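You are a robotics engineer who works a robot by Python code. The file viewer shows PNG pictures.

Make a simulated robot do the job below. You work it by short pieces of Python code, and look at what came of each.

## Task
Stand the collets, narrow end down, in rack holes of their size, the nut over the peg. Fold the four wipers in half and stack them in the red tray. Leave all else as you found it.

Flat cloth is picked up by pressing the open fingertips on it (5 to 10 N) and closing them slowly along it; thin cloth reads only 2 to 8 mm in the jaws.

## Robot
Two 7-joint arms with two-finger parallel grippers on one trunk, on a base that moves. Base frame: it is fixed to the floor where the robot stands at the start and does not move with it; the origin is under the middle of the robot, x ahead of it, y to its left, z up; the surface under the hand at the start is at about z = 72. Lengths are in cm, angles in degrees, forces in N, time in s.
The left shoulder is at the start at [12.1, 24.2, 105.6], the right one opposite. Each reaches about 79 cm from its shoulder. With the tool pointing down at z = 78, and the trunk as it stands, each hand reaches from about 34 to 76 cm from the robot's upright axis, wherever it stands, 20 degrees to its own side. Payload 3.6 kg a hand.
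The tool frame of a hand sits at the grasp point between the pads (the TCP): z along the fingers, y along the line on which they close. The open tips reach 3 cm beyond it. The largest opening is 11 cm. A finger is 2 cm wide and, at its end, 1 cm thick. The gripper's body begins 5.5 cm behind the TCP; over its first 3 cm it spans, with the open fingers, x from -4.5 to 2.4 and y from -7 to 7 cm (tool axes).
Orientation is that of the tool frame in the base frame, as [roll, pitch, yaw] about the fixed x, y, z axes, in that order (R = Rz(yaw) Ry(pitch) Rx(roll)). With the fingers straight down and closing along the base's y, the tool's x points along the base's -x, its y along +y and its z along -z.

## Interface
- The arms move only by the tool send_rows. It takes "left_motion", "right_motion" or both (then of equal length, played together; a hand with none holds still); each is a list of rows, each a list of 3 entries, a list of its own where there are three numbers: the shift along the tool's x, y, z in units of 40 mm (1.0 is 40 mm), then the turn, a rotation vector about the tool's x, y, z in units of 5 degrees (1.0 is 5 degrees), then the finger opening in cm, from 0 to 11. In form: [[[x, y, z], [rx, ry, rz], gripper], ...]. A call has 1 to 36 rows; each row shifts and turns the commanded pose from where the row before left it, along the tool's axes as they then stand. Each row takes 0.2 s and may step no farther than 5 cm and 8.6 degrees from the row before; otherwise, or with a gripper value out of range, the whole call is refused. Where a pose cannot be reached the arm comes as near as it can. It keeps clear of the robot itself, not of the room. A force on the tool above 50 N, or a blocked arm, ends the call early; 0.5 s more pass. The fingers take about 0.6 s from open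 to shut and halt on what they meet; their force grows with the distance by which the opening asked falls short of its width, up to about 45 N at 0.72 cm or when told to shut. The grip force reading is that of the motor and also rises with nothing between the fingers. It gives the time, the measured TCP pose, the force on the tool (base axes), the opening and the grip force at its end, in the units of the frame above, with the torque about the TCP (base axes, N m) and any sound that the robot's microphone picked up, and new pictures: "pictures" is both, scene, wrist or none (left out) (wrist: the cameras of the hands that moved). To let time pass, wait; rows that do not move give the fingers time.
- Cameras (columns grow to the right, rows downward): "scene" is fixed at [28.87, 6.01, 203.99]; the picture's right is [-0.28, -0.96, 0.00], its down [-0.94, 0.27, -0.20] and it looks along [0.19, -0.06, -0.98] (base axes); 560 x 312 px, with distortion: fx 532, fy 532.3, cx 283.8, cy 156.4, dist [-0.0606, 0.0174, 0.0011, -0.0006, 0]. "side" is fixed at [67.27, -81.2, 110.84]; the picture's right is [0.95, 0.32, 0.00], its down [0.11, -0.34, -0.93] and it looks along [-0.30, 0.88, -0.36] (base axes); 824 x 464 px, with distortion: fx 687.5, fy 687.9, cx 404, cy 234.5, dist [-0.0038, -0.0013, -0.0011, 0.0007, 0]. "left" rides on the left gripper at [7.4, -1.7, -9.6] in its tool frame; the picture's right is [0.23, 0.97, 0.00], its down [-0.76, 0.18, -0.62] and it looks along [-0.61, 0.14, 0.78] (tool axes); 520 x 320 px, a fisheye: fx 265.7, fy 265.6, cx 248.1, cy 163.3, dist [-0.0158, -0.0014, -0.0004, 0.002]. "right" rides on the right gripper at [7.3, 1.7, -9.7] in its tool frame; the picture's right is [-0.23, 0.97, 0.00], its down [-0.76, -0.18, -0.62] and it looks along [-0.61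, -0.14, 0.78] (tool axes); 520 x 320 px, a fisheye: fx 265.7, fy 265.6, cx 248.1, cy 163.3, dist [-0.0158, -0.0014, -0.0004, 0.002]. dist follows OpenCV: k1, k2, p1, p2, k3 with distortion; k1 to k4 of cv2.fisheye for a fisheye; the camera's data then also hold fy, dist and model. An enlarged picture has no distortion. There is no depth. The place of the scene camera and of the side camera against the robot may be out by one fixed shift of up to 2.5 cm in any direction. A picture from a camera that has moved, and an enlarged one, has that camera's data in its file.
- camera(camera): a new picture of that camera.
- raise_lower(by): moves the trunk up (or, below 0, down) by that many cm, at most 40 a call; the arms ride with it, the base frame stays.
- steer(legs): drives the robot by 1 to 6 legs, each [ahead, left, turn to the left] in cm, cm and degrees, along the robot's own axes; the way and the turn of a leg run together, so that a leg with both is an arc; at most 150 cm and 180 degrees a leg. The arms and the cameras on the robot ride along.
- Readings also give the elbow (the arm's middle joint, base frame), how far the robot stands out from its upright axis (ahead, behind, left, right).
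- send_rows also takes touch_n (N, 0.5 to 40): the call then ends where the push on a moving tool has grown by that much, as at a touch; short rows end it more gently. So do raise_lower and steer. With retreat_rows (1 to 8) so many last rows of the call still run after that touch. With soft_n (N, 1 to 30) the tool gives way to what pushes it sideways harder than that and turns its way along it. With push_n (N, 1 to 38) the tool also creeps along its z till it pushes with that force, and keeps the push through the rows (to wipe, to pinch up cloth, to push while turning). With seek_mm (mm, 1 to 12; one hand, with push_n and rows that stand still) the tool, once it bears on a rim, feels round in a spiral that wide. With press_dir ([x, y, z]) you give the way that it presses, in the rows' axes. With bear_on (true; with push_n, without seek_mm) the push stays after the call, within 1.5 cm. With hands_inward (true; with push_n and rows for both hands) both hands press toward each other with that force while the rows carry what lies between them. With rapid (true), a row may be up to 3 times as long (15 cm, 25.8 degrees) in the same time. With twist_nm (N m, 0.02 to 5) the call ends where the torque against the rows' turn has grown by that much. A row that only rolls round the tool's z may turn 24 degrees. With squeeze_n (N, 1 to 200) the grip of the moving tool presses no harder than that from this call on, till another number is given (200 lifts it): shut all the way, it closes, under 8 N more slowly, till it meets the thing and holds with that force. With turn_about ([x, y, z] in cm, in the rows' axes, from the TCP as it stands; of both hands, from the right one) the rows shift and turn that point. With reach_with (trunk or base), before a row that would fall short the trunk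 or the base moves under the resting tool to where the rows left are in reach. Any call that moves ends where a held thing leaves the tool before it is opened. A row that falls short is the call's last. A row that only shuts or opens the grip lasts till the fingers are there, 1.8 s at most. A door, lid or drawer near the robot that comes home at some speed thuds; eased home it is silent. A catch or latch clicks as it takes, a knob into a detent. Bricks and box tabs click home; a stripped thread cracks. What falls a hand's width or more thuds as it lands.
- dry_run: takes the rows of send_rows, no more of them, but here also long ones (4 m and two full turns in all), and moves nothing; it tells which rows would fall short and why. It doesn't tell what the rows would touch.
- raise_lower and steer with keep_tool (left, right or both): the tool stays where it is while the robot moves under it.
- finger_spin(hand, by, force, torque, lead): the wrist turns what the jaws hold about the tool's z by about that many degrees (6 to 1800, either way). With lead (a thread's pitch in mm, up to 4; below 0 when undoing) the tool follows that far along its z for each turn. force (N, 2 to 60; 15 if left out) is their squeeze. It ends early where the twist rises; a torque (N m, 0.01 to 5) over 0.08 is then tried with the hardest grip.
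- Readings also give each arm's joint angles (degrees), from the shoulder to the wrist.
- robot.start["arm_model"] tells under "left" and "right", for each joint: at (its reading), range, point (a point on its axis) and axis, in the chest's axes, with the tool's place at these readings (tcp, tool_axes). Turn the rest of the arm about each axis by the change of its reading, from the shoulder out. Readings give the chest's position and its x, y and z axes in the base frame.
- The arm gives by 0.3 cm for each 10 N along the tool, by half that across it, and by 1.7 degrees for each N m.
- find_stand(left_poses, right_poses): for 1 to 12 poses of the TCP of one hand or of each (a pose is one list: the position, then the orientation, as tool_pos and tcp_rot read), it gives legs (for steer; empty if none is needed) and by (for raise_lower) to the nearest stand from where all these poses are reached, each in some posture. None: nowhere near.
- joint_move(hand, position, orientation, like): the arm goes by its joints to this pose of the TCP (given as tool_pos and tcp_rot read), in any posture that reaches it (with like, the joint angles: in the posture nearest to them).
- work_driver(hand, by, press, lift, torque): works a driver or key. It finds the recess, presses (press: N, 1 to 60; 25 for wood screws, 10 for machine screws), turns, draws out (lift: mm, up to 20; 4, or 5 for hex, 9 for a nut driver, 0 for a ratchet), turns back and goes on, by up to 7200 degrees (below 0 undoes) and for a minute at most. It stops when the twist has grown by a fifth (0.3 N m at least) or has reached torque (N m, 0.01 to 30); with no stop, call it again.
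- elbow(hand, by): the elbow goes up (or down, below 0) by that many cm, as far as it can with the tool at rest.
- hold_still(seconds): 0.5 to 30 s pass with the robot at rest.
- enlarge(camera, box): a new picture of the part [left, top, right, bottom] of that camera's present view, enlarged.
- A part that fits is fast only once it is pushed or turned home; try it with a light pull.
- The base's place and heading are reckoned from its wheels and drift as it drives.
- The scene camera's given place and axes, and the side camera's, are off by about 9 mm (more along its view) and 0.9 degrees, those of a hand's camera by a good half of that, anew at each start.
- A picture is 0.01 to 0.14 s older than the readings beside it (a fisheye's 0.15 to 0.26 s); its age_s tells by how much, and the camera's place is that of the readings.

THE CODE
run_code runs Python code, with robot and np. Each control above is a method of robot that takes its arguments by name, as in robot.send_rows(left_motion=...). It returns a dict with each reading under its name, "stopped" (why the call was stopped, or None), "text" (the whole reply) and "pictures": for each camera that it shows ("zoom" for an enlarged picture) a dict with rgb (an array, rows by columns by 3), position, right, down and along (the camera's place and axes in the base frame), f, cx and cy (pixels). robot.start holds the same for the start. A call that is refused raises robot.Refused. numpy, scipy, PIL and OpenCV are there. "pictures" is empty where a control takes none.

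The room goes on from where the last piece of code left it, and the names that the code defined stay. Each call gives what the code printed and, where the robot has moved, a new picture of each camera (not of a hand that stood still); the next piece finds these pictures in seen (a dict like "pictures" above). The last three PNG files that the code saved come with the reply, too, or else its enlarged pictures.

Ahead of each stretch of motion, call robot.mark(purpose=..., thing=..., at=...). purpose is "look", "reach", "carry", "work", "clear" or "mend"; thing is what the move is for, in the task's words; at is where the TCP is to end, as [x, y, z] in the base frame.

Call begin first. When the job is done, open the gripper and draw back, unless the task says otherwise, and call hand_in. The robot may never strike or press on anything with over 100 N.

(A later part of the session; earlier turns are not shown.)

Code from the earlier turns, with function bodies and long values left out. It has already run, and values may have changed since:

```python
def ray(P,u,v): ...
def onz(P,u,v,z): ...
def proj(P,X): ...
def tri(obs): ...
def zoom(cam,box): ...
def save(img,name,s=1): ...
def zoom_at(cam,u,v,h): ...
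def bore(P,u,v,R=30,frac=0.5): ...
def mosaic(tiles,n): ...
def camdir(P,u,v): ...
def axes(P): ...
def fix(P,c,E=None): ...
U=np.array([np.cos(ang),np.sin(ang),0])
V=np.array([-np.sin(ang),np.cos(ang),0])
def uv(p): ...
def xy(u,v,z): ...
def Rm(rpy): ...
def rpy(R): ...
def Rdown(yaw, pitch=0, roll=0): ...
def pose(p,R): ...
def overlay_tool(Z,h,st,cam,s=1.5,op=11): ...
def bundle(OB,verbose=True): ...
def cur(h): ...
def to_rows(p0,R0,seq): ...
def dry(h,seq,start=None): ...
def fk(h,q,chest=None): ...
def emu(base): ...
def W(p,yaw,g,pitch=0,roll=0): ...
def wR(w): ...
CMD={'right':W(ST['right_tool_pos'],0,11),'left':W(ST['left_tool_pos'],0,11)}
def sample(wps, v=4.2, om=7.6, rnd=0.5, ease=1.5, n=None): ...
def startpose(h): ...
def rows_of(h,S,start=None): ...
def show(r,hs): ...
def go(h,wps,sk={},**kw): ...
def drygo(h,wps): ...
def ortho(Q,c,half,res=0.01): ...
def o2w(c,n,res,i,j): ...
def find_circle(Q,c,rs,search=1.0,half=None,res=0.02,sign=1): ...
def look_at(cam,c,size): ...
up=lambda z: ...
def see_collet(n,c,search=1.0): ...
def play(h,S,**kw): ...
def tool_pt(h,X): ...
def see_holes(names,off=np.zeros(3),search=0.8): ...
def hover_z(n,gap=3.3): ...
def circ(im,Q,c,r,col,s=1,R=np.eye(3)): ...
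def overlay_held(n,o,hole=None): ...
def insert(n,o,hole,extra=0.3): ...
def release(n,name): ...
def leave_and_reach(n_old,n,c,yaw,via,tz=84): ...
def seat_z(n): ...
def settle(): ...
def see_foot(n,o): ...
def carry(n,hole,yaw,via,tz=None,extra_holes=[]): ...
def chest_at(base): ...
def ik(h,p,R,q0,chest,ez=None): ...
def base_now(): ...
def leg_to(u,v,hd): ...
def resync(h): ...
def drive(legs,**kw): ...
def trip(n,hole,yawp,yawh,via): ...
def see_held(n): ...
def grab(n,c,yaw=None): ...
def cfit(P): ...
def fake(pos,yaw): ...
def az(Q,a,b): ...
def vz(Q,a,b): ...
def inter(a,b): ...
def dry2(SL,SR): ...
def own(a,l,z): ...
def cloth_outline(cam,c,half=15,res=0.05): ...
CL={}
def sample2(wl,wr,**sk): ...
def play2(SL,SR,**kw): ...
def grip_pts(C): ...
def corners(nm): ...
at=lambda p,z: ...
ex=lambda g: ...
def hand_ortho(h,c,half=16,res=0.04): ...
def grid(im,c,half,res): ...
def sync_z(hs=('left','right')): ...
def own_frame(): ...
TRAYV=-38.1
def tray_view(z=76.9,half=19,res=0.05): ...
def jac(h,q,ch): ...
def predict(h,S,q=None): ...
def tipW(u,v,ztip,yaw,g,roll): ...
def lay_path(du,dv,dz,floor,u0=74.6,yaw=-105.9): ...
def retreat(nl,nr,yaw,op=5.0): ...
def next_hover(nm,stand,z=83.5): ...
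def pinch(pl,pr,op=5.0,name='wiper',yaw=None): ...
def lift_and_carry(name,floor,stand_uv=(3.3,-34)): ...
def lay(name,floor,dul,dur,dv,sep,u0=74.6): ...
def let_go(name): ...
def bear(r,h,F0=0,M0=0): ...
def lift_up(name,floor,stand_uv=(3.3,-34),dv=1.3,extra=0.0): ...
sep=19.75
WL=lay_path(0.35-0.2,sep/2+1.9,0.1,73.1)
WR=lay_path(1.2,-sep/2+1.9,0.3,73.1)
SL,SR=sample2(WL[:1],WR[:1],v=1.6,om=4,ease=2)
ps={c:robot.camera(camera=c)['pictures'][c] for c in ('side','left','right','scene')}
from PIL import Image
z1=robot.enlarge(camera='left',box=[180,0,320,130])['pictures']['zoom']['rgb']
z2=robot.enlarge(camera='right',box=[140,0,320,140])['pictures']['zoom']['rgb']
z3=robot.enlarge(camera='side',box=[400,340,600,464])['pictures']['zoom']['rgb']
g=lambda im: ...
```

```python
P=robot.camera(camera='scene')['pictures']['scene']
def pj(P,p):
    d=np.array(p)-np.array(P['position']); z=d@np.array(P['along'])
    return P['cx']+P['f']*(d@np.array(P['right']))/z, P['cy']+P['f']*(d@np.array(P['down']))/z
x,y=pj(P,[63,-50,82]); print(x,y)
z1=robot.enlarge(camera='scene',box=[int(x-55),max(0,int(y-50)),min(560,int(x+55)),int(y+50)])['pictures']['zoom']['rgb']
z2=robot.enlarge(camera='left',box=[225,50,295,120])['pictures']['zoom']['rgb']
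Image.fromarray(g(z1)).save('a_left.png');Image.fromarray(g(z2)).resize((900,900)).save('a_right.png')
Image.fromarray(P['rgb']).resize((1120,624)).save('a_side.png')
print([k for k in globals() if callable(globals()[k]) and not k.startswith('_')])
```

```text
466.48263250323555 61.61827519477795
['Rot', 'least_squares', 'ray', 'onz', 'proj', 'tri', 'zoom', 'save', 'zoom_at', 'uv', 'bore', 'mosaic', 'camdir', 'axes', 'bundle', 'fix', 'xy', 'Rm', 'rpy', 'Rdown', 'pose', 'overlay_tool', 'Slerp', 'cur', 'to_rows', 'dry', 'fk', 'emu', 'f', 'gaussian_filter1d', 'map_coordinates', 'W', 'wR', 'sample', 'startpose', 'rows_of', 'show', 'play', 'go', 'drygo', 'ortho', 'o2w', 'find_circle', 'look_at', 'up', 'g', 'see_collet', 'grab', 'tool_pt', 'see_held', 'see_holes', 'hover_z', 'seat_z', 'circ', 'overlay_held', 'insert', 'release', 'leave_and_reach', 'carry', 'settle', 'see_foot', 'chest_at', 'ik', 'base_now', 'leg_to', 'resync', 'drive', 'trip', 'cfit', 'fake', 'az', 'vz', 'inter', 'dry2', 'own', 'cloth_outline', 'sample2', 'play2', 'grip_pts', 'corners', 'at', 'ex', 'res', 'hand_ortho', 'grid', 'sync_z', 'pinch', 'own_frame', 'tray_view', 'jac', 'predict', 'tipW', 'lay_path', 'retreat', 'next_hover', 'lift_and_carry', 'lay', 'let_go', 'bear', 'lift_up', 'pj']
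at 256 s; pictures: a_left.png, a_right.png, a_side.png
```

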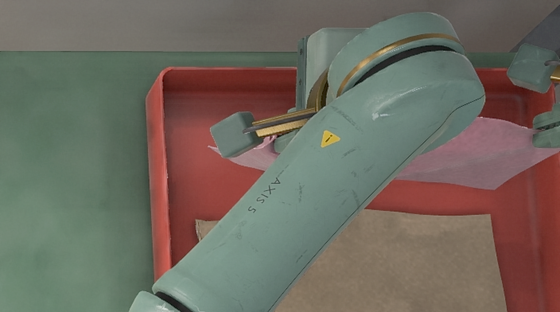

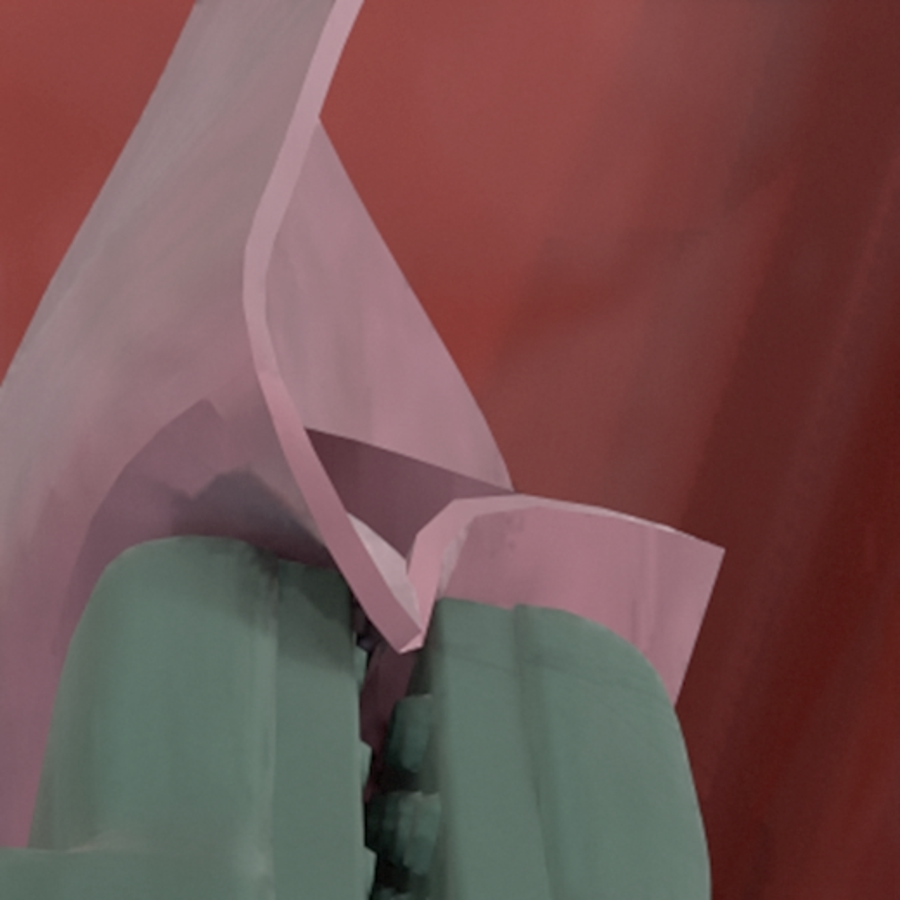

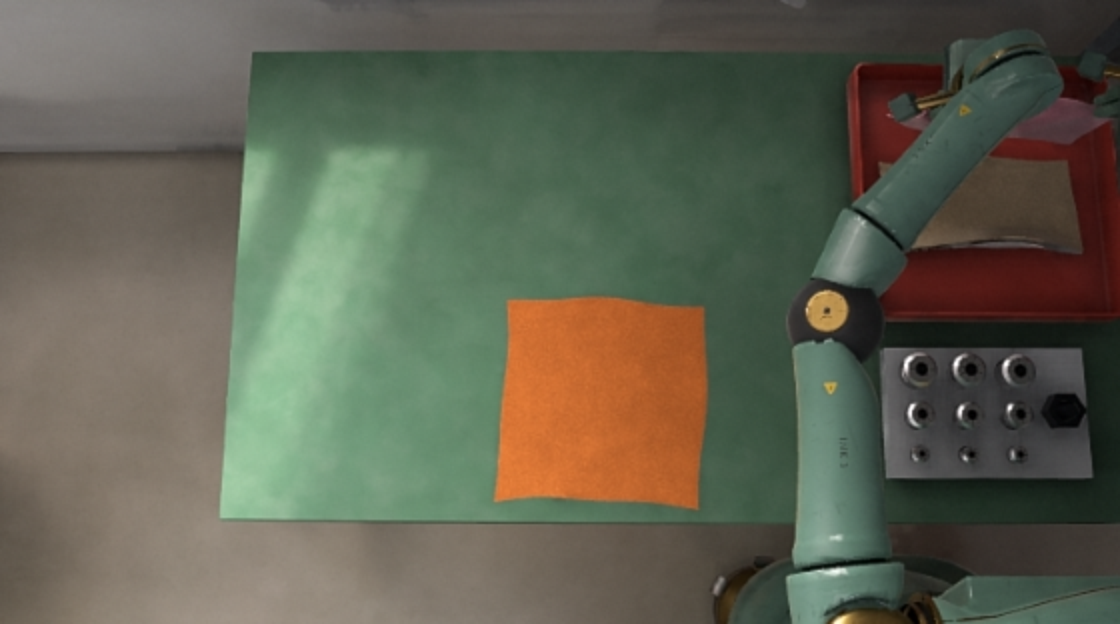

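```python
a,b=CMD['left'].copy(),CMD['right'].copy()
print(a,b)
offs=[(0,0,1.2),(0,-0.8,2.6),(0.9,2.0,3.0),(-0.9,-2.2,3.0),(0.9,2.2,3.0),(-0.9,-2.2,3.0),(0.9,2.2,3.0),(-0.4,-0.8,2.6),(0,0,1.4),(0,0,0.3),(0,0,0)]
def sh(w,o,ex=0):
    w=w.copy(); w[:3]+=o[0]*U+(o[1]+ex)*V+up(o[2]); return w
SL=np.array([sh(a,o,-0.15*(0<i<9)) for i,o in enumerate(offs)]); SR=np.array([sh(b,o,0.15*(0<i<9)) for i,o in enumerate(offs)])
print(dry2(SL,SR))
```

```text
[  64.27  -45.68   90.61 -105.9     0.    -14.      0.  ] [  59.87  -64.96   90.81 -105.9     0.    -14.      0.  ]
every row is in reach
at 256 s; pictures: scene, side
```

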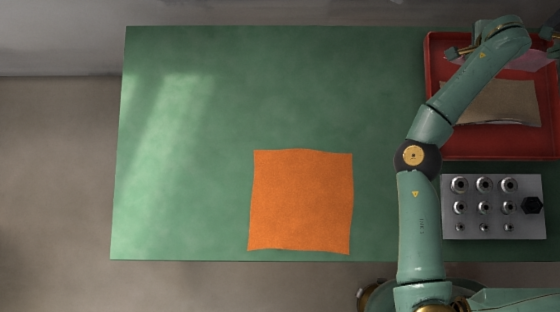

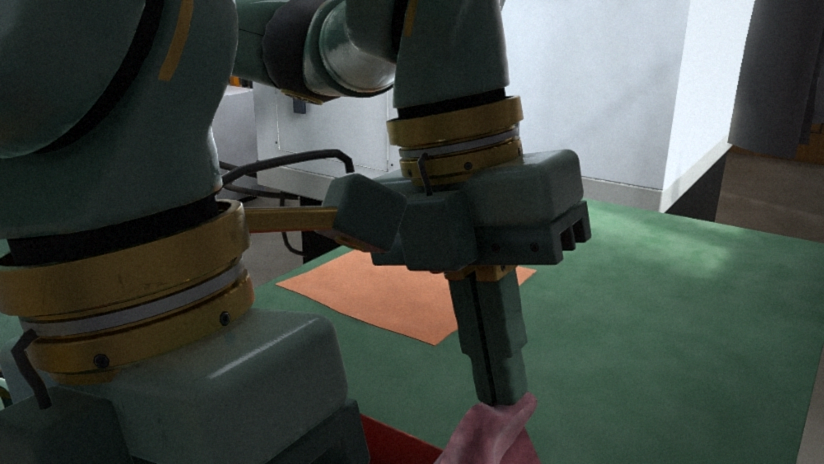

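```python
offs=[(0,0,1.2),(0,-0.8,2.6),(0.9,2.0,3.0),(-0.9,-2.2,3.0),(0.9,2.2,3.0),(-0.9,-2.2,3.0),(0.9,2.2,3.0),(0,0,3.0),(0,0,3.0)]
SL=np.array([sh(a,o,-0.15*(0<i<8)) for i,o in enumerate(offs)]); SR=np.array([sh(b,o,0.15*(0<i<8)) for i,o in enumerate(offs)])
robot.mark(purpose='mend',thing='pink wiper',at=[float(x) for x in SR[-1][:3]])
r=play2(SL,SR)
settle()
def views():
    z1=robot.enlarge(camera='left',box=[180,0,320,130])['pictures']['zoom']['rgb']
    z2=robot.enlarge(camera='right',box=[140,0,320,140])['pictures']['zoom']['rgb']
    z3=robot.enlarge(camera='side',box=[360,300,640,464])['pictures']['zoom']['rgb']
    Image.fromarray(g(np.hstack([z1,z2]))).save('a_left.png');Image.fromarray(g(z3)).save('a_side.png')
views()
```

```text
left pos [64.38, -45.53, 93.63] rot [165.6, 0.2, 74.2] F [0.1, -0.5, 0.1] grip 0.17 44.6 q [102.3, 5.6, -64.7, 49.6, 100.0, -116.5, -12.1] err [0.11 0.15 0.02] [-0.3  -0.33  0.1 ]
right pos [59.95, -64.77, 93.87] rot [165.7, -0.2, 73.9] F [0.1, 0.7, -0.1] grip 0.21 45.2 q [115.7, 9.2, -97.4, 46.7, -117.0, 96.7, -81.7] err [0.08 0.19 0.06] [ 0.11 -0.34 -0.2 ]
t 259.3 stopped None chest [3.35, -36.77, 106.43] {"left joints allow a turn about the tool's z of": [160.0, -190.0], "right joints allow a turn about the tool's z of": [270.0, -90.0]}
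elbows [ 46.52 -10.03 105.1 ] [ 45.82 -60.87 110.7 ]
at 260 s; pictures: scene, right, left, side, a_left.png, a_side.png
```

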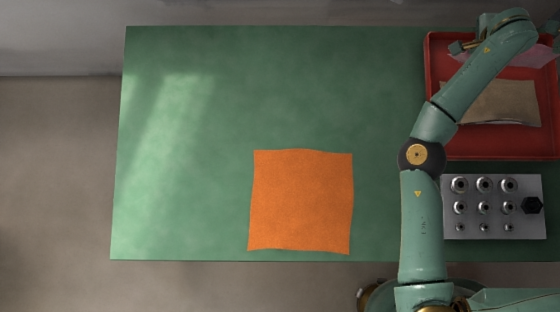

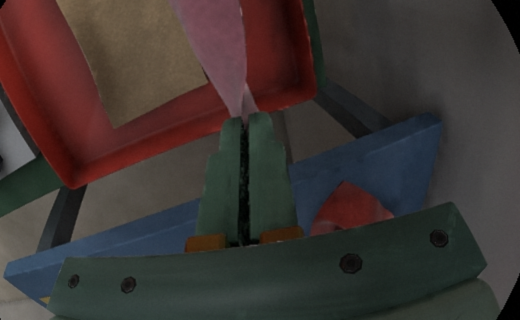

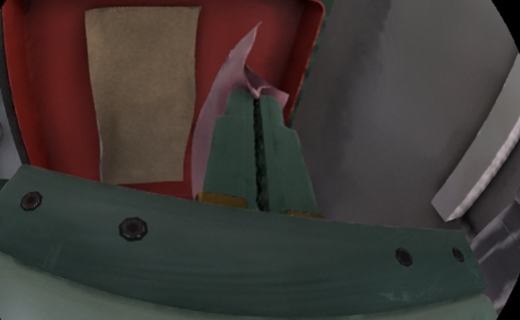

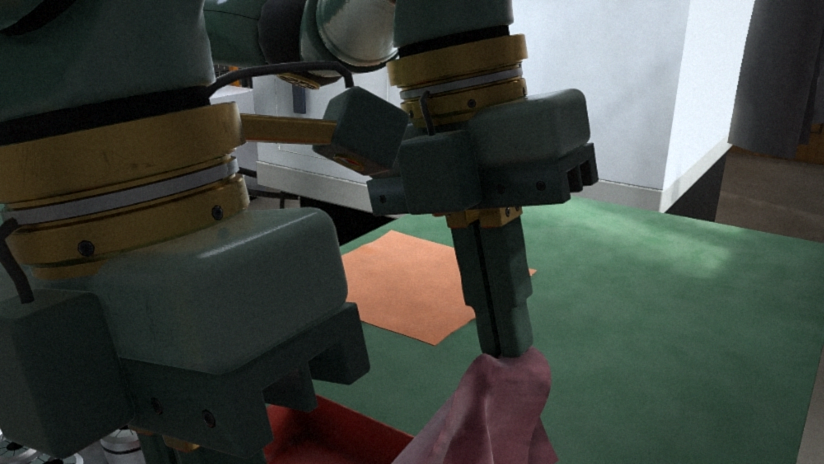

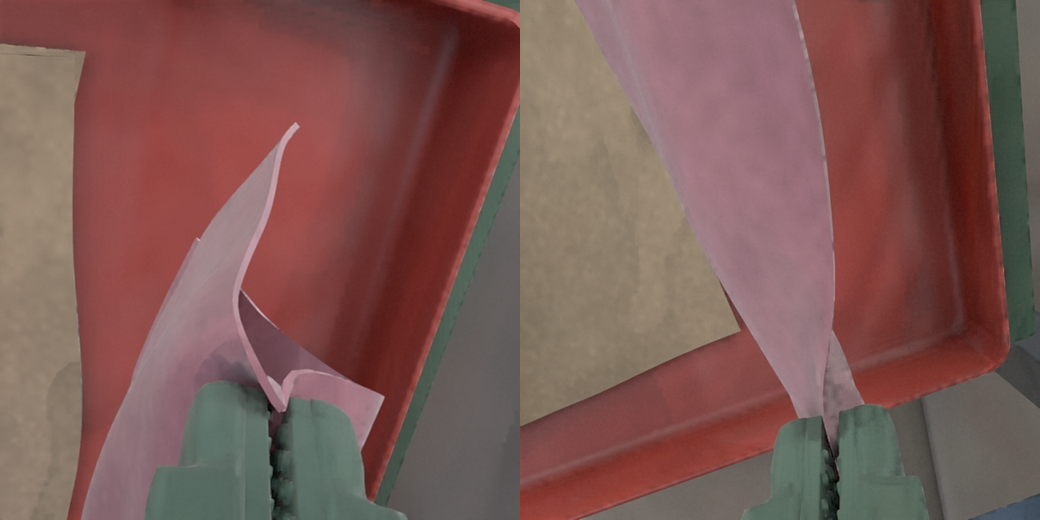

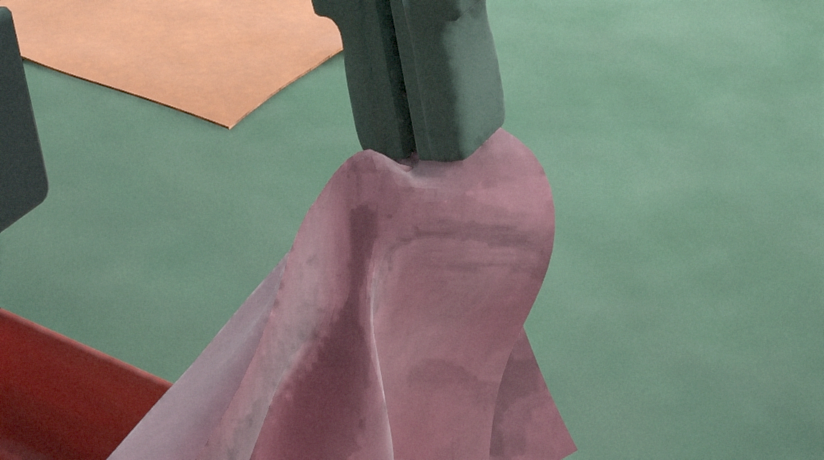

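```python
PL=robot.enlarge(camera='left',box=[195,15,305,125])['pictures']['zoom']
Image.fromarray(g(PL['rgb'])).resize((1040,1040),Image.BICUBIC).save('a_left.png')
P=robot.camera(camera='scene')['pictures']['scene']
PS=robot.enlarge(camera='scene',box=[430,20,560,100])['pictures']['zoom']
Image.fromarray(g(PS['rgb'])).resize((1120,624),Image.BICUBIC).save('a_side.png')
```

```text
at 261 s; pictures: a_left.png, a_side.png
```

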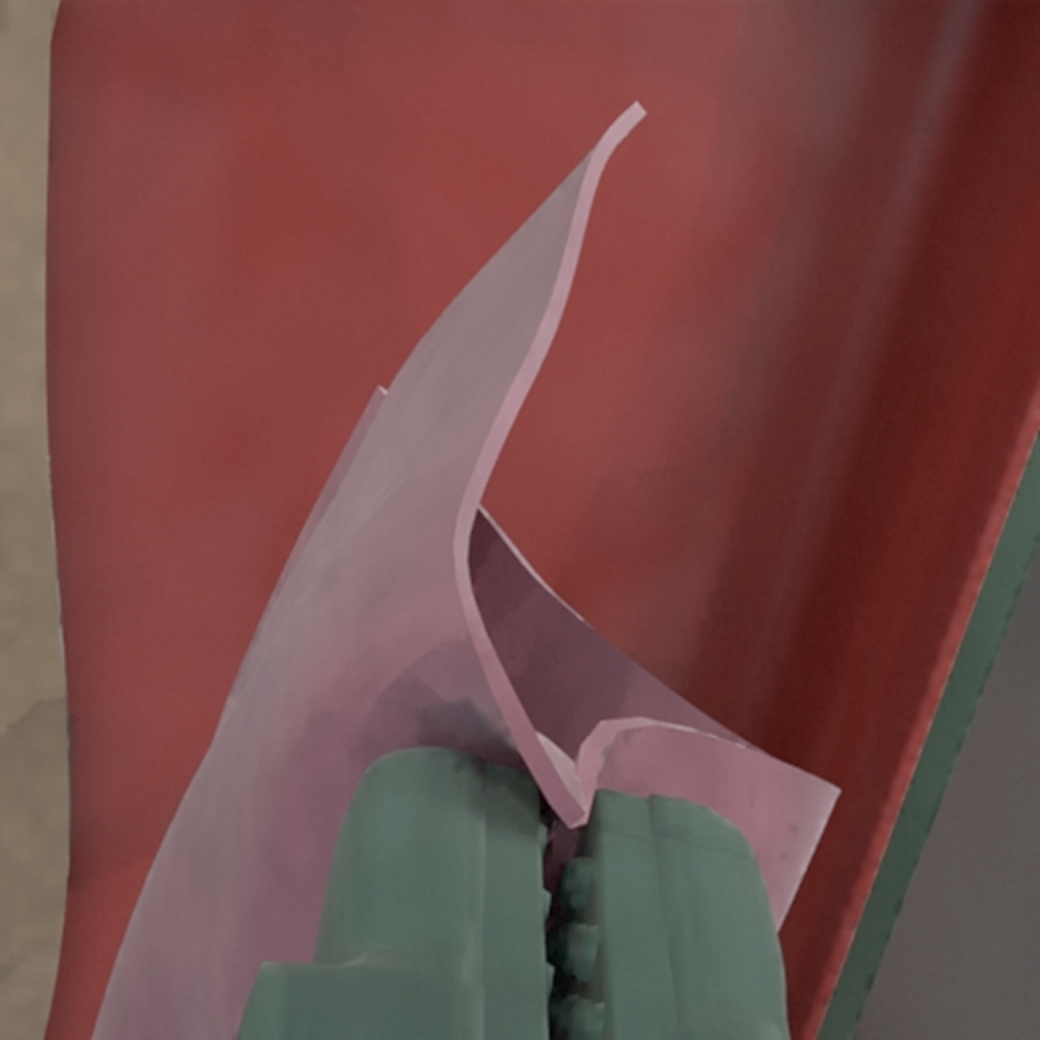

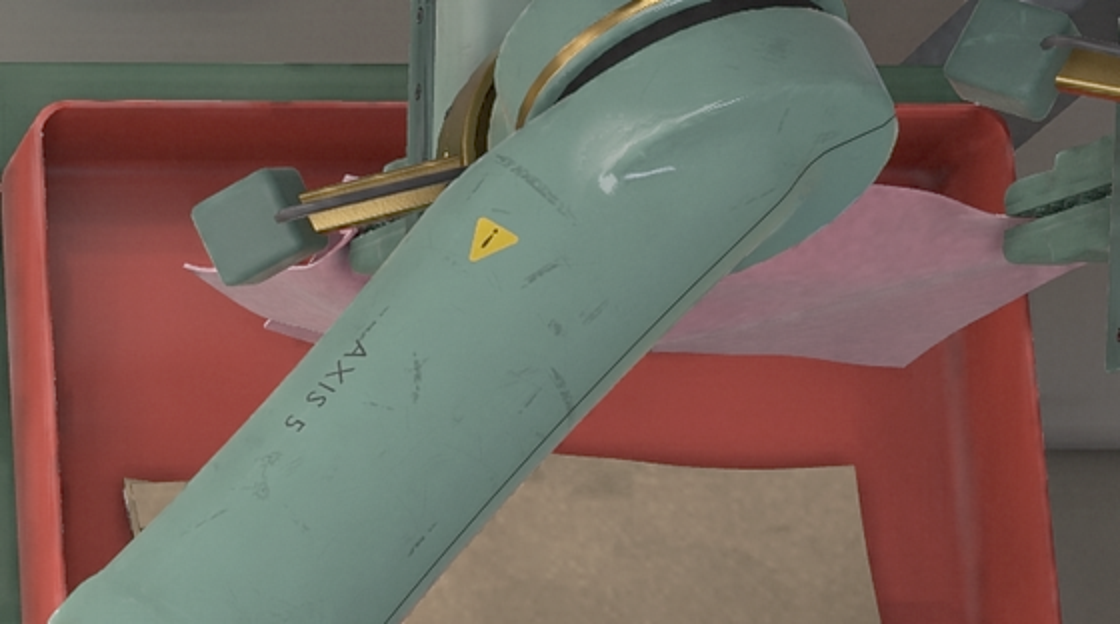

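```python
print(PS['rgb'].shape, PL['rgb'].shape)
def rr(P,x,y):
    d=np.array(P['along'])+np.array(P['right'])*(x-P['cx'])/P['f']+np.array(P['down'])*(y-P['cy'])/P['f']; return np.array(P['position']),d/np.linalg.norm(d)
PLf=fix(PL,'left')
tip=cur('left')[0]+3*cur('left')[1][:,2]; print('tip',uv(tip))
for nm,(x,y) in dict(near=(642,106),far=(380,388),bend=(840,790),M=(577,825)).items():
    o,d=rr(PLf,x/2,y/2)
    print(nm,[ (uv(o+d*(z-o[2])/d[2])-uv(tip)).round(1).tolist() for z in (tip[2],tip[2]-8,tip[2]-10,tip[2]-11,tip[2]-12)])
for nm,(x,y) in dict(near=(184,265),far=(265,323),right=(905,366),ltip=(352,245),rtip=(1005,220)).items():
    o,d=rr(PS,x/2,y/2)
    print(nm,[ uv(o+d*(z-o[2])/d[2]).round(1).tolist() for z in (tip[2],tip[2]-10,tip[2]-12)])
```

```text
(312, 560, 3) (520, 520, 3)
tip [ 75.13 -26.17  90.72]
near [[-0.5, 4.3, 0.0], [2.2, 3.3, -8.0], [2.9, 3.0, -10.0], [3.3, 2.9, -11.0], [3.6, 2.7, -12.0]]
far [[-1.5, 2.9, 0.0], [0.5, 0.8, -8.0], [1.0, 0.2, -10.0], [1.3, -0.0, -11.0], [1.5, -0.3, -12.0]]
bend [[1.7, 1.1, 0.0], [6.1, -2.4, -8.0], [7.2, -3.2, -10.0], [7.8, -3.7, -11.0], [8.3, -4.1, -12.0]]
M [[0.1, 0.7, 0.0], [3.3, -3.1, -8.0], [4.2, -4.0, -10.0], [4.6, -4.5, -11.0], [5.0, -4.9, -12.0]]
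near [[73.1, -23.8, 90.7], [77.3, -27.1, 80.7], [78.1, -27.7, 78.7]]
far [[71.3, -26.1, 90.7], [75.3, -29.6, 80.7], [76.0, -30.3, 78.7]]
right [[69.8, -45.1, 90.7], [73.7, -50.2, 80.7], [74.5, -51.3, 78.7]]
ltip [[73.7, -28.8, 90.7], [77.9, -32.6, 80.7], [78.8, -33.3, 78.7]]
rtip [[74.5, -48.5, 90.7], [78.7, -54.0, 80.7], [79.6, -55.1, 78.7]]
at 261 s; pictures: none, as the robot has not moved
```

```python
offs=[(-0.5,-1.5,3.0),(0.9,2.4,3.0),(-0.9,-2.2,3.0),(0.9,2.4,3.0),(-0.9,-2.2,3.0),(0.9,2.4,3.0),(-0.9,-2.2,3.0),(0.9,2.4,2.8),(0,0,2.0),(0,0,1.5)]
SL=np.array([sh(a,o,-0.15*(i<8)) for i,o in enumerate(offs)]); SR=np.array([sh(b,o,0.15*(i<8)) for i,o in enumerate(offs)])
robot.mark(purpose='mend',thing='pink wiper',at=[float(x) for x in SR[-1][:3]])
r=play2(SL,SR)
settle()
views()
PS=robot.enlarge(camera='scene',box=[430,20,560,100])['pictures']['zoom']
Image.fromarray(g(PS['rgb'])).resize((1120,624),Image.BICUBIC).save('a_scene.png')
```

```text
left pos [64.29, -45.63, 92.12] rot [165.5, 0.1, 74.1] F [0.4, -0.8, 0.0] grip 0.17 45.3 q [101.0, 6.2, -65.8, 50.6, 99.0, -114.4, -12.4] err [0.02 0.05 0.01] [-0.23 -0.45  0.  ]
right pos [59.9, -64.83, 92.31] rot [165.7, -0.3, 73.9] F [0.2, 0.7, 0.5] grip 0.21 45.0 q [114.7, 9.5, -98.6, 47.7, -116.0, 94.4, -80.0] err [ 0.03  0.13 -0.  ] [ 0.21 -0.37 -0.2 ]
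t 263.4 stopped None chest [3.31, -36.84, 106.39] {"left joints allow a turn about the tool's z of": [160.0, -190.0], "right joints allow a turn about the tool's z of": [260.0, -90.0]}
elbows [ 46.54  -9.71 104.3 ] [ 45.99 -61.12 110.  ]
at 264 s; pictures: scene, right, left, side, a_left.png, a_side.png, a_scene.png
```

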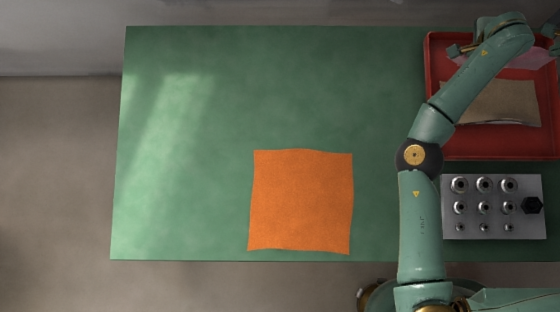

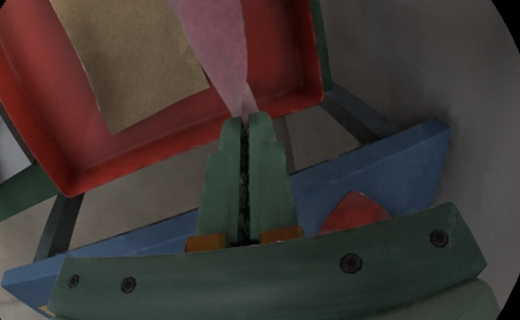

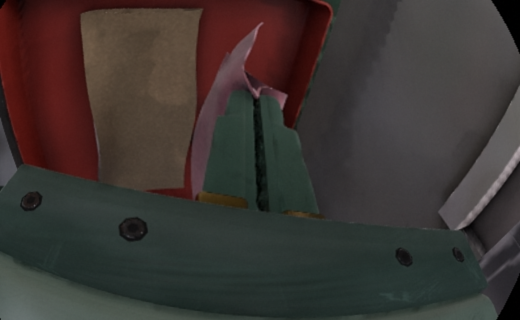

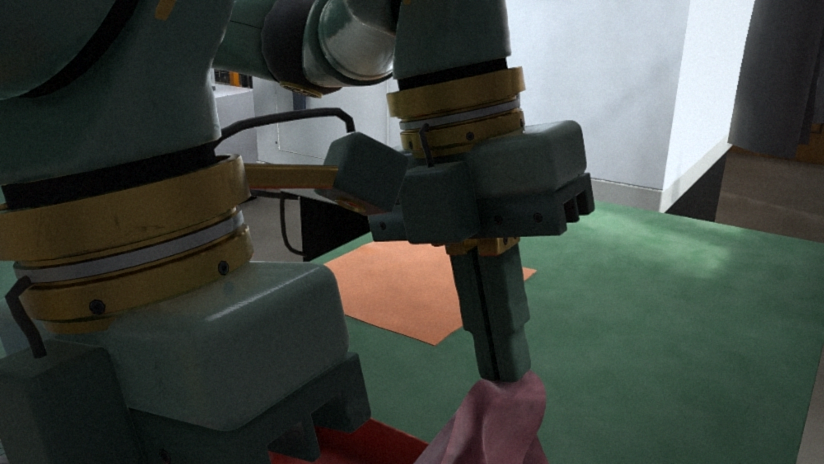

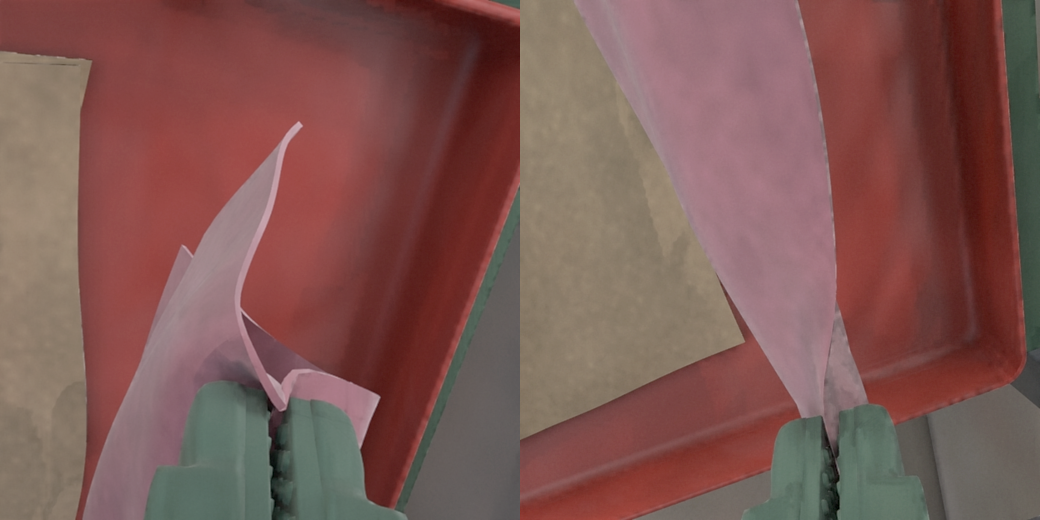

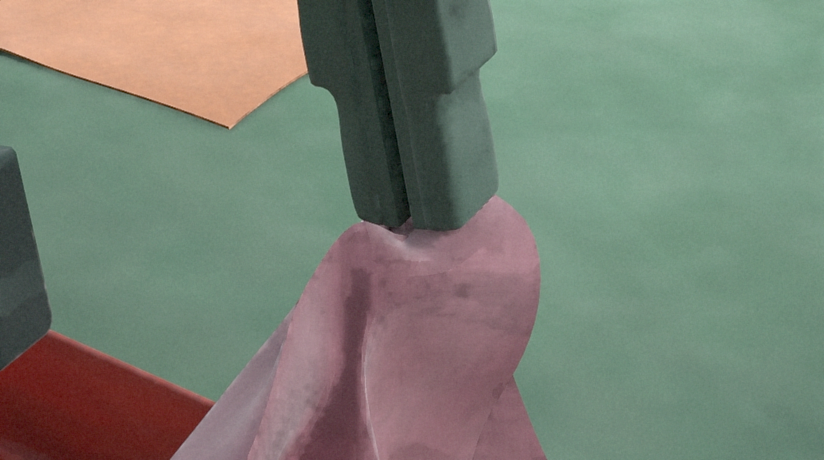

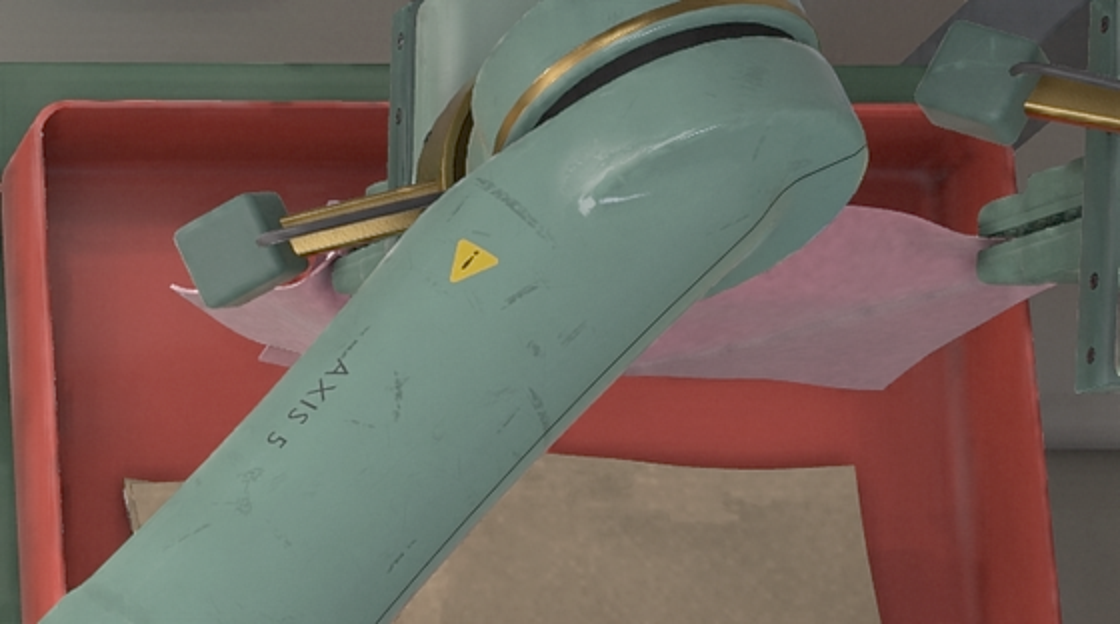

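```python
def lay_path2(du,dv,dz,floor,u0=74.6,yaw=-105.9):
    prof=[(1.5,14.3,-16),(1.3,12.8,-18),(-0.2,11.8,-19),(-2.5,10.7,-20),(-5,9.2,-21),(-7.3,6.8,-22.5),(-9.6,4.0,-24),(-11.2,1.9,-25),(-11.7,1.3,-25)]
    return [tipW(u0+a+du,TRAYV+dv,floor+h+dz,yaw,0,ro) for a,h,ro in prof]
WL=lay_path2(0.15,sep/2+1.9,0.1,73.1); WR=lay_path2(1.2,-sep/2+1.9,0.3,73.1)
SL,SR=sample2(WL[:6],WR[:6],v=1.2,om=3.5,rnd=0.6,ease=2)
t=dry2(SL,SR); print(t,len(SL)); assert t.startswith('every')
robot.mark(purpose='carry',thing='pink wiper',at=[float(x) for x in WR[-1][:3]])
r=play2(SL,SR); settle()
z1=robot.enlarge(camera='left',box=[170,0,370,160])['pictures']['zoom']['rgb']
z2=robot.enlarge(camera='right',box=[130,0,330,160])['pictures']['zoom']['rgb']
Image.fromarray(g(np.hstack([z1,z2]))).save('a_left.png')
PS=robot.enlarge(camera='scene',box=[420,40,560,130])['pictures']['zoom']
Image.fromarray(g(PS['rgb'])).resize((1120,int(1120*PS['rgb'].shape[0]/PS['rgb'].shape[1])),Image.BICUBIC).save('a_scene.png')
```

```text
every row is in reach 14
left pos [56.65, -43.48, 82.73] rot [157.1, 0.2, 73.9] F [0.4, -0.4, 0.5] grip 0.17 44.8 q [87.2, 21.4, -73.7, 89.2, 85.5, -106.6, 6.8] err [ 0.1   0.   -0.04] [-0.3  -0.33 -0.2 ]
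right pos [52.23, -62.66, 82.97] rot [157.4, -0.4, 74.3] F [0.5, 0.9, 0.4] grip 0.21 44.7 q [105.6, 26.1, -99.0, 88.6, -135.4, 83.8, -46.7] err [ 0.08  0.1  -0.  ] [ 0.36 -0.21  0.2 ]
t 269.4 stopped None chest [3.32, -36.78, 106.46] {"left joints allow a turn about the tool's z of": [180.0, -160.0], "right joints allow a turn about the tool's z of": [240.0, -140.0]}
elbows [43.93 -1.64 96.92] [ 44.23 -69.85 105.2 ]
at 270 s; pictures: scene, right, left, side, a_left.png, a_scene.png
```

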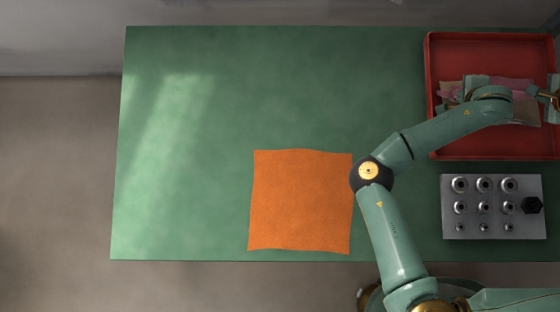

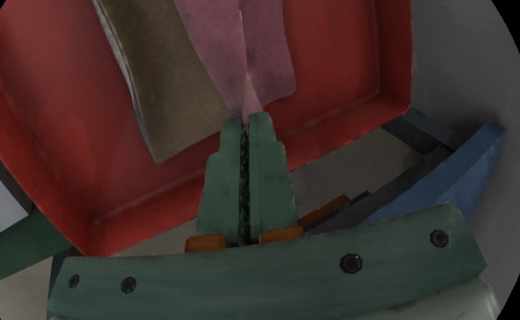

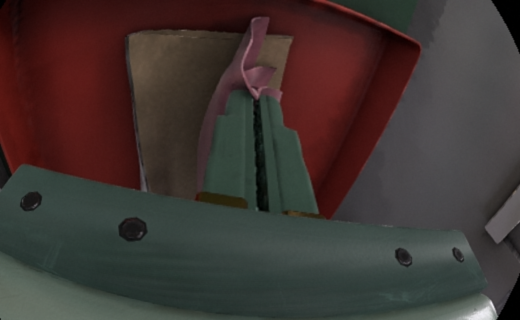

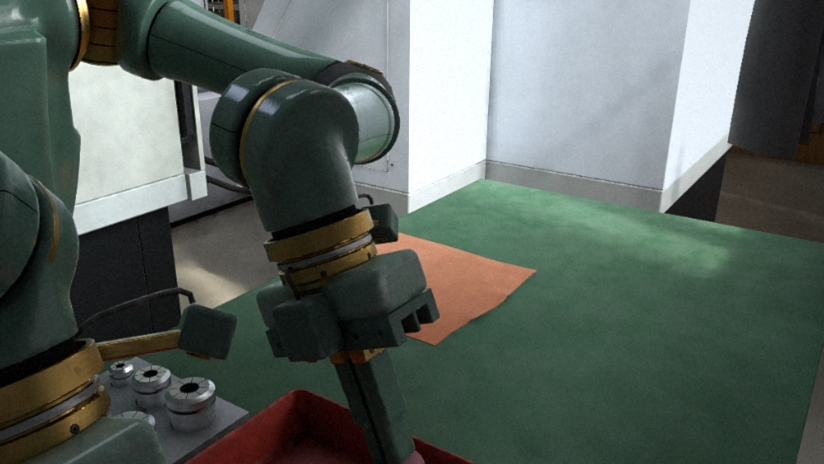

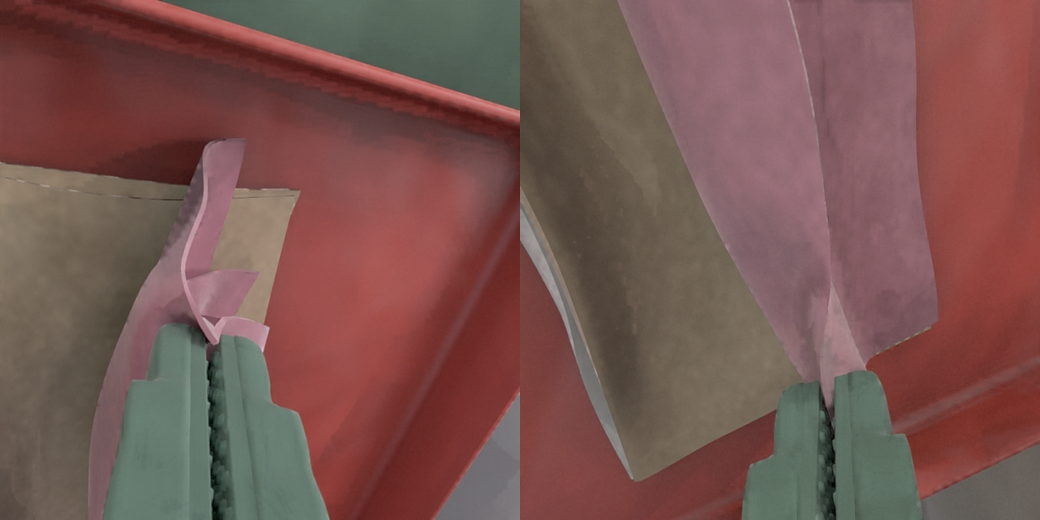

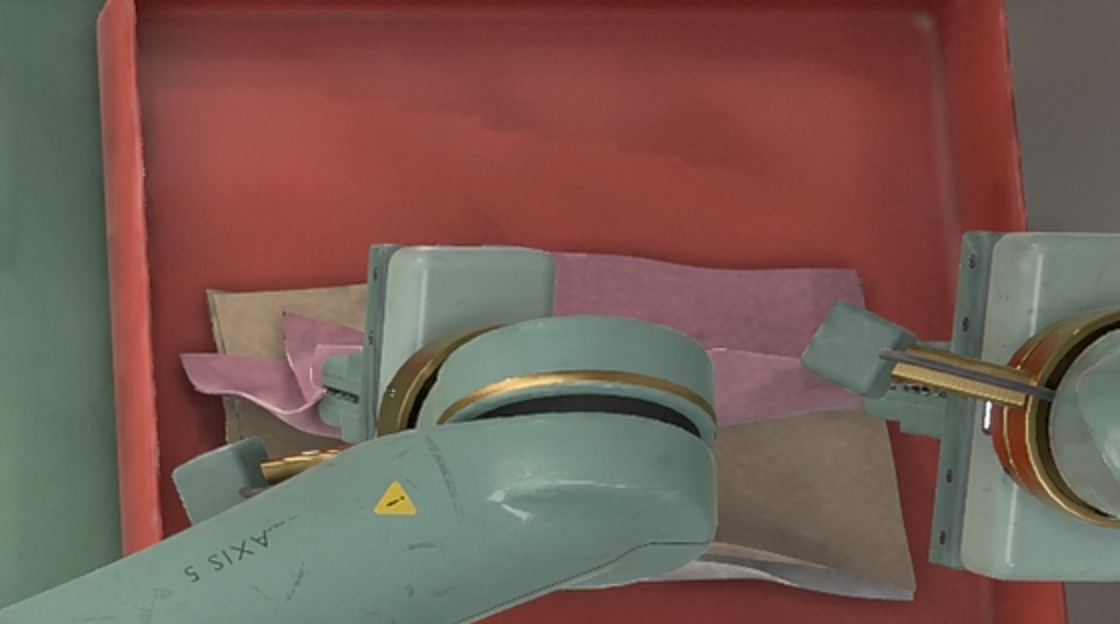

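```python
PL=robot.enlarge(camera='left',box=[170,0,370,160])['pictures']['zoom']; PLf=fix(PL,'left'); PSf=fix(PS,'scene')
print(PL['rgb'].shape,PS['rgb'].shape)
k=PS['rgb'].shape[1]/1120
# shift left cam so that tan corner agrees
o1,d1=ray(PLf,300,191); o2,d2=ray(PSf,207*k,291*k)
zt=73.1
A=o1+d1*(zt-o1[2])/d1[2]; B=o2+d2*(zt-o2[2])/d2[2]; print('tan corner',uv(A),uv(B))
PS2=dict(PSf); PS2['position']=np.array(PSf['position'])+A-B
for nm,(l,s) in dict(near=((245,140),(180,355)),curl=((205,147),(197,386)),far=((258,272),(285,313)),bend=((269,327),(340,348)),M=((215,345),(318,395))).items():
    X,e=tri([(PLf,*l),(PS2,s[0]*k,s[1]*k)]); print(nm,uv(X),e)
for nm,s in dict(mid=(560,253),right=(856,270),tanNR=(914,597)).items():
    o,d=ray(PS2,s[0]*k,s[1]*k); print(nm,uv(o+d*(73.3-o[2])/d[2]))
for h in('left','right'): print(h,uv(cur(h)[0]+3*cur(h)[1][:,2]))
PZ=robot.enlarge(camera='left',box=[205,5,305,105])['pictures']['zoom']
Image.fromarray(g(PZ['rgb'])).resize((1040,1040),Image.BICUBIC).save('a_left.png')
print([uv(np.array(c)) for c in corners('pk')] if 'pk' in CL else CL.keys())
```

```text
(520, 520, 3) (312, 560, 3)
tan corner [ 73.33 -23.6   73.1 ] [ 73.12 -25.23  73.1 ]
near [ 70.83 -22.48  73.13] [0.06, 0.06]
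curl [ 69.37 -22.81  73.74] [0.0, 0.0]
far [ 72.19 -26.17  73.82] [0.08, 0.08]
bend [ 68.85 -25.65  79.97] [0.47, 0.47]
M [ 66.2  -24.38  82.45] [0.0, 0.0]
mid [ 74.73 -36.96  73.3 ]
right [ 74.02 -48.07  73.3 ]
tanNR [ 61.28 -49.    73.3 ]
left [ 67.56 -26.31  79.97]
right [ 68.57 -45.92  80.2 ]
dict_keys(['or', 'tan', 'wh', 'pink'])
at 270 s; pictures: a_left.png
```

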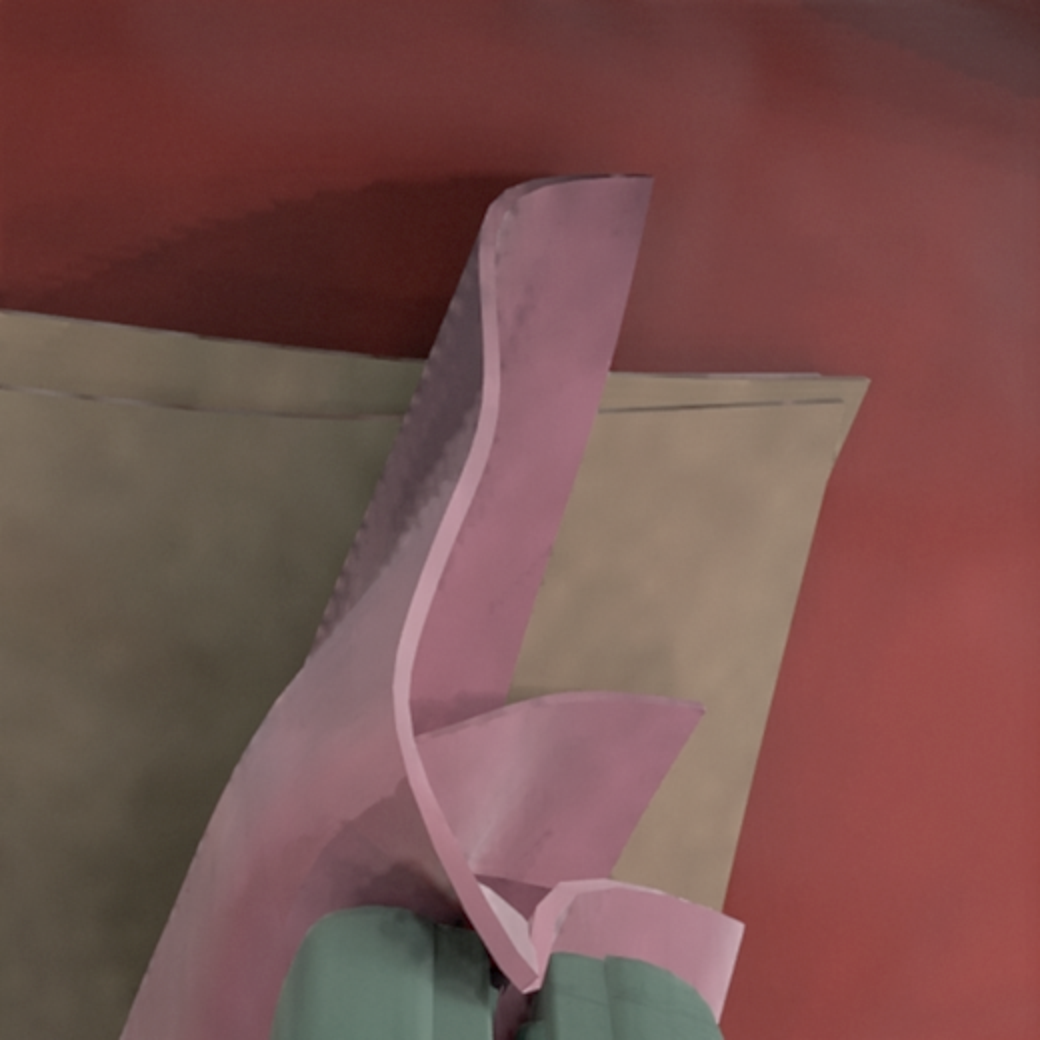

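```python
C=corners('pink'); print([uv(np.array(c)).round(1).tolist() for c in C]); print([round(float(np.linalg.norm(np.array(C[i])-np.array(C[(i+1)%4]))),1) for i in range(4)])
PSh=fix(robot.enlarge(camera='scene',box=[430,20,560,100])['pictures']['zoom'],'scene'); PSh['position']=np.array(PSh['position'])+A-B
tip0=np.array([75.13,-26.17,90.72])
lr=dict(near=((-0.5,4.3),(3.6,2.7)),far=((-1.5,2.9),(1.5,-0.3)))
for nm,s in dict(near=(184,265),far=(265,323)).items():
    o,d=ray(PSh,s[0]/2,s[1]/2)
    for dz in (8,9,10,11,12,13,14,15):
        a0,a1=np.array(lr[nm][0]),np.array(lr[nm][1]); l=a0+(a1-a0)*dz/12
        print(nm,dz,l.round(1),(uv(o+d*(tip0[2]-dz-o[2])/d[2])-tip0)[:2].round(1))
o,d=ray(PSh,905/2,366/2); print('right',[(uv(o+d*(tip0[2]-dz-o[2])/d[2])-tip0).round(1) for dz in (11,12,13)])
PR=robot.enlarge(camera='right',box=[200,30,330,160])['pictures']['zoom']
Image.fromarray(g(PR['rgb'])).resize((1040,1040),Image.BICUBIC).save('a_right.png')
```

```text
Traceback (most recent call last):
  File "code101", line 1, in <module>
    C=corners('pink'); print([uv(np.array(c)).round(1).tolist() for c in C]); print([round(float(np.linalg.norm(np.array(C[i])-np.array(C[(i+1)%4]))),1) for i in range(4)])
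                              ~~^^^^^^^^^^^^^
  File "code8", line 9, in uv
    def uv(p): return np.array([p@U,p@V,p[2]])
                                ~^~
numpy._core._exceptions._UFuncNoLoopError: ufunc 'matmul' did not contain a loop with signature matching types (dtype('<U2'), dtype('float64')) -> None
at 270 s; pictures: none, as the robot has not moved
```

```python
C=corners('pink'); print({k_:uv(np.array(c)).round(1).tolist() for k_,c in C.items()})
PSh=fix(robot.enlarge(camera='scene',box=[430,20,560,100])['pictures']['zoom'],'scene'); PSh['position']=np.array(PSh['position'])+A-B
tip0=np.array([75.13,-26.17,90.72])
lr=dict(near=((-0.5,4.3),(3.6,2.7)),far=((-1.5,2.9),(1.5,-0.3)))
for nm,s in dict(near=(184,265),far=(265,323)).items():
    o,d=ray(PSh,s[0]/2,s[1]/2)
    for dz in (8,9,10,11,12,13,14,15):
        a0,a1=np.array(lr[nm][0]),np.array(lr[nm][1]); l=a0+(a1-a0)*dz/12
        print(nm,dz,l.round(1),(uv(o+d*(tip0[2]-dz-o[2])/d[2])-tip0)[:2].round(1))
o,d=ray(PSh,905/2,366/2); print('right',[(uv(o+d*(tip0[2]-dz-o[2])/d[2])-tip0).round(1) for dz in (11,12,13)])
PR=robot.enlarge(camera='right',box=[200,30,330,160])['pictures']['zoom']
Image.fromarray(g(PR['rgb'])).resize((1040,1040),Image.BICUBIC).save('a_right.png')
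```

```text
{'FL': [84.5, 52.8, 72.1], 'FR': [83.1, 28.1, 72.1], 'NL': [59.6, 54.4, 72.1], 'NR': [58.2, 29.8, 72.1]}
near 8 [2.2 3.2] [1.9 3.2]
near 9 [2.6 3.1] [2.4 2.8]
near 10 [2.9 3. ] [2.8 2.5]
near 11 [3.3 2.8] [3.2 2.2]
near 12 [3.6 2.7] [3.6 1.9]
near 13 [3.9 2.6] [4.  1.5]
near 14 [4.3 2.4] [4.4 1.2]
near 15 [4.6 2.3] [4.8 0.9]
far 8 [0.5 0.8] [-0.   0.7]
far 9 [0.8 0.5] [0.4 0.4]
far 10 [1.  0.2] [0.8 0. ]
far 11 [ 1.2 -0. ] [ 1.2 -0.3]
far 12 [ 1.5 -0.3] [ 1.6 -0.6]
far 13 [ 1.8 -0.6] [ 2. -1.]
far 14 [ 2.  -0.8] [ 2.4 -1.3]
far 15 [ 2.2 -1.1] [ 2.8 -1.7]
right [array([ -0.4, -20.8, -11. ]), array([  0. , -21.4, -12. ]), array([  0.4, -21.9, -13. ])]
at 270 s; pictures: a_right.png
```

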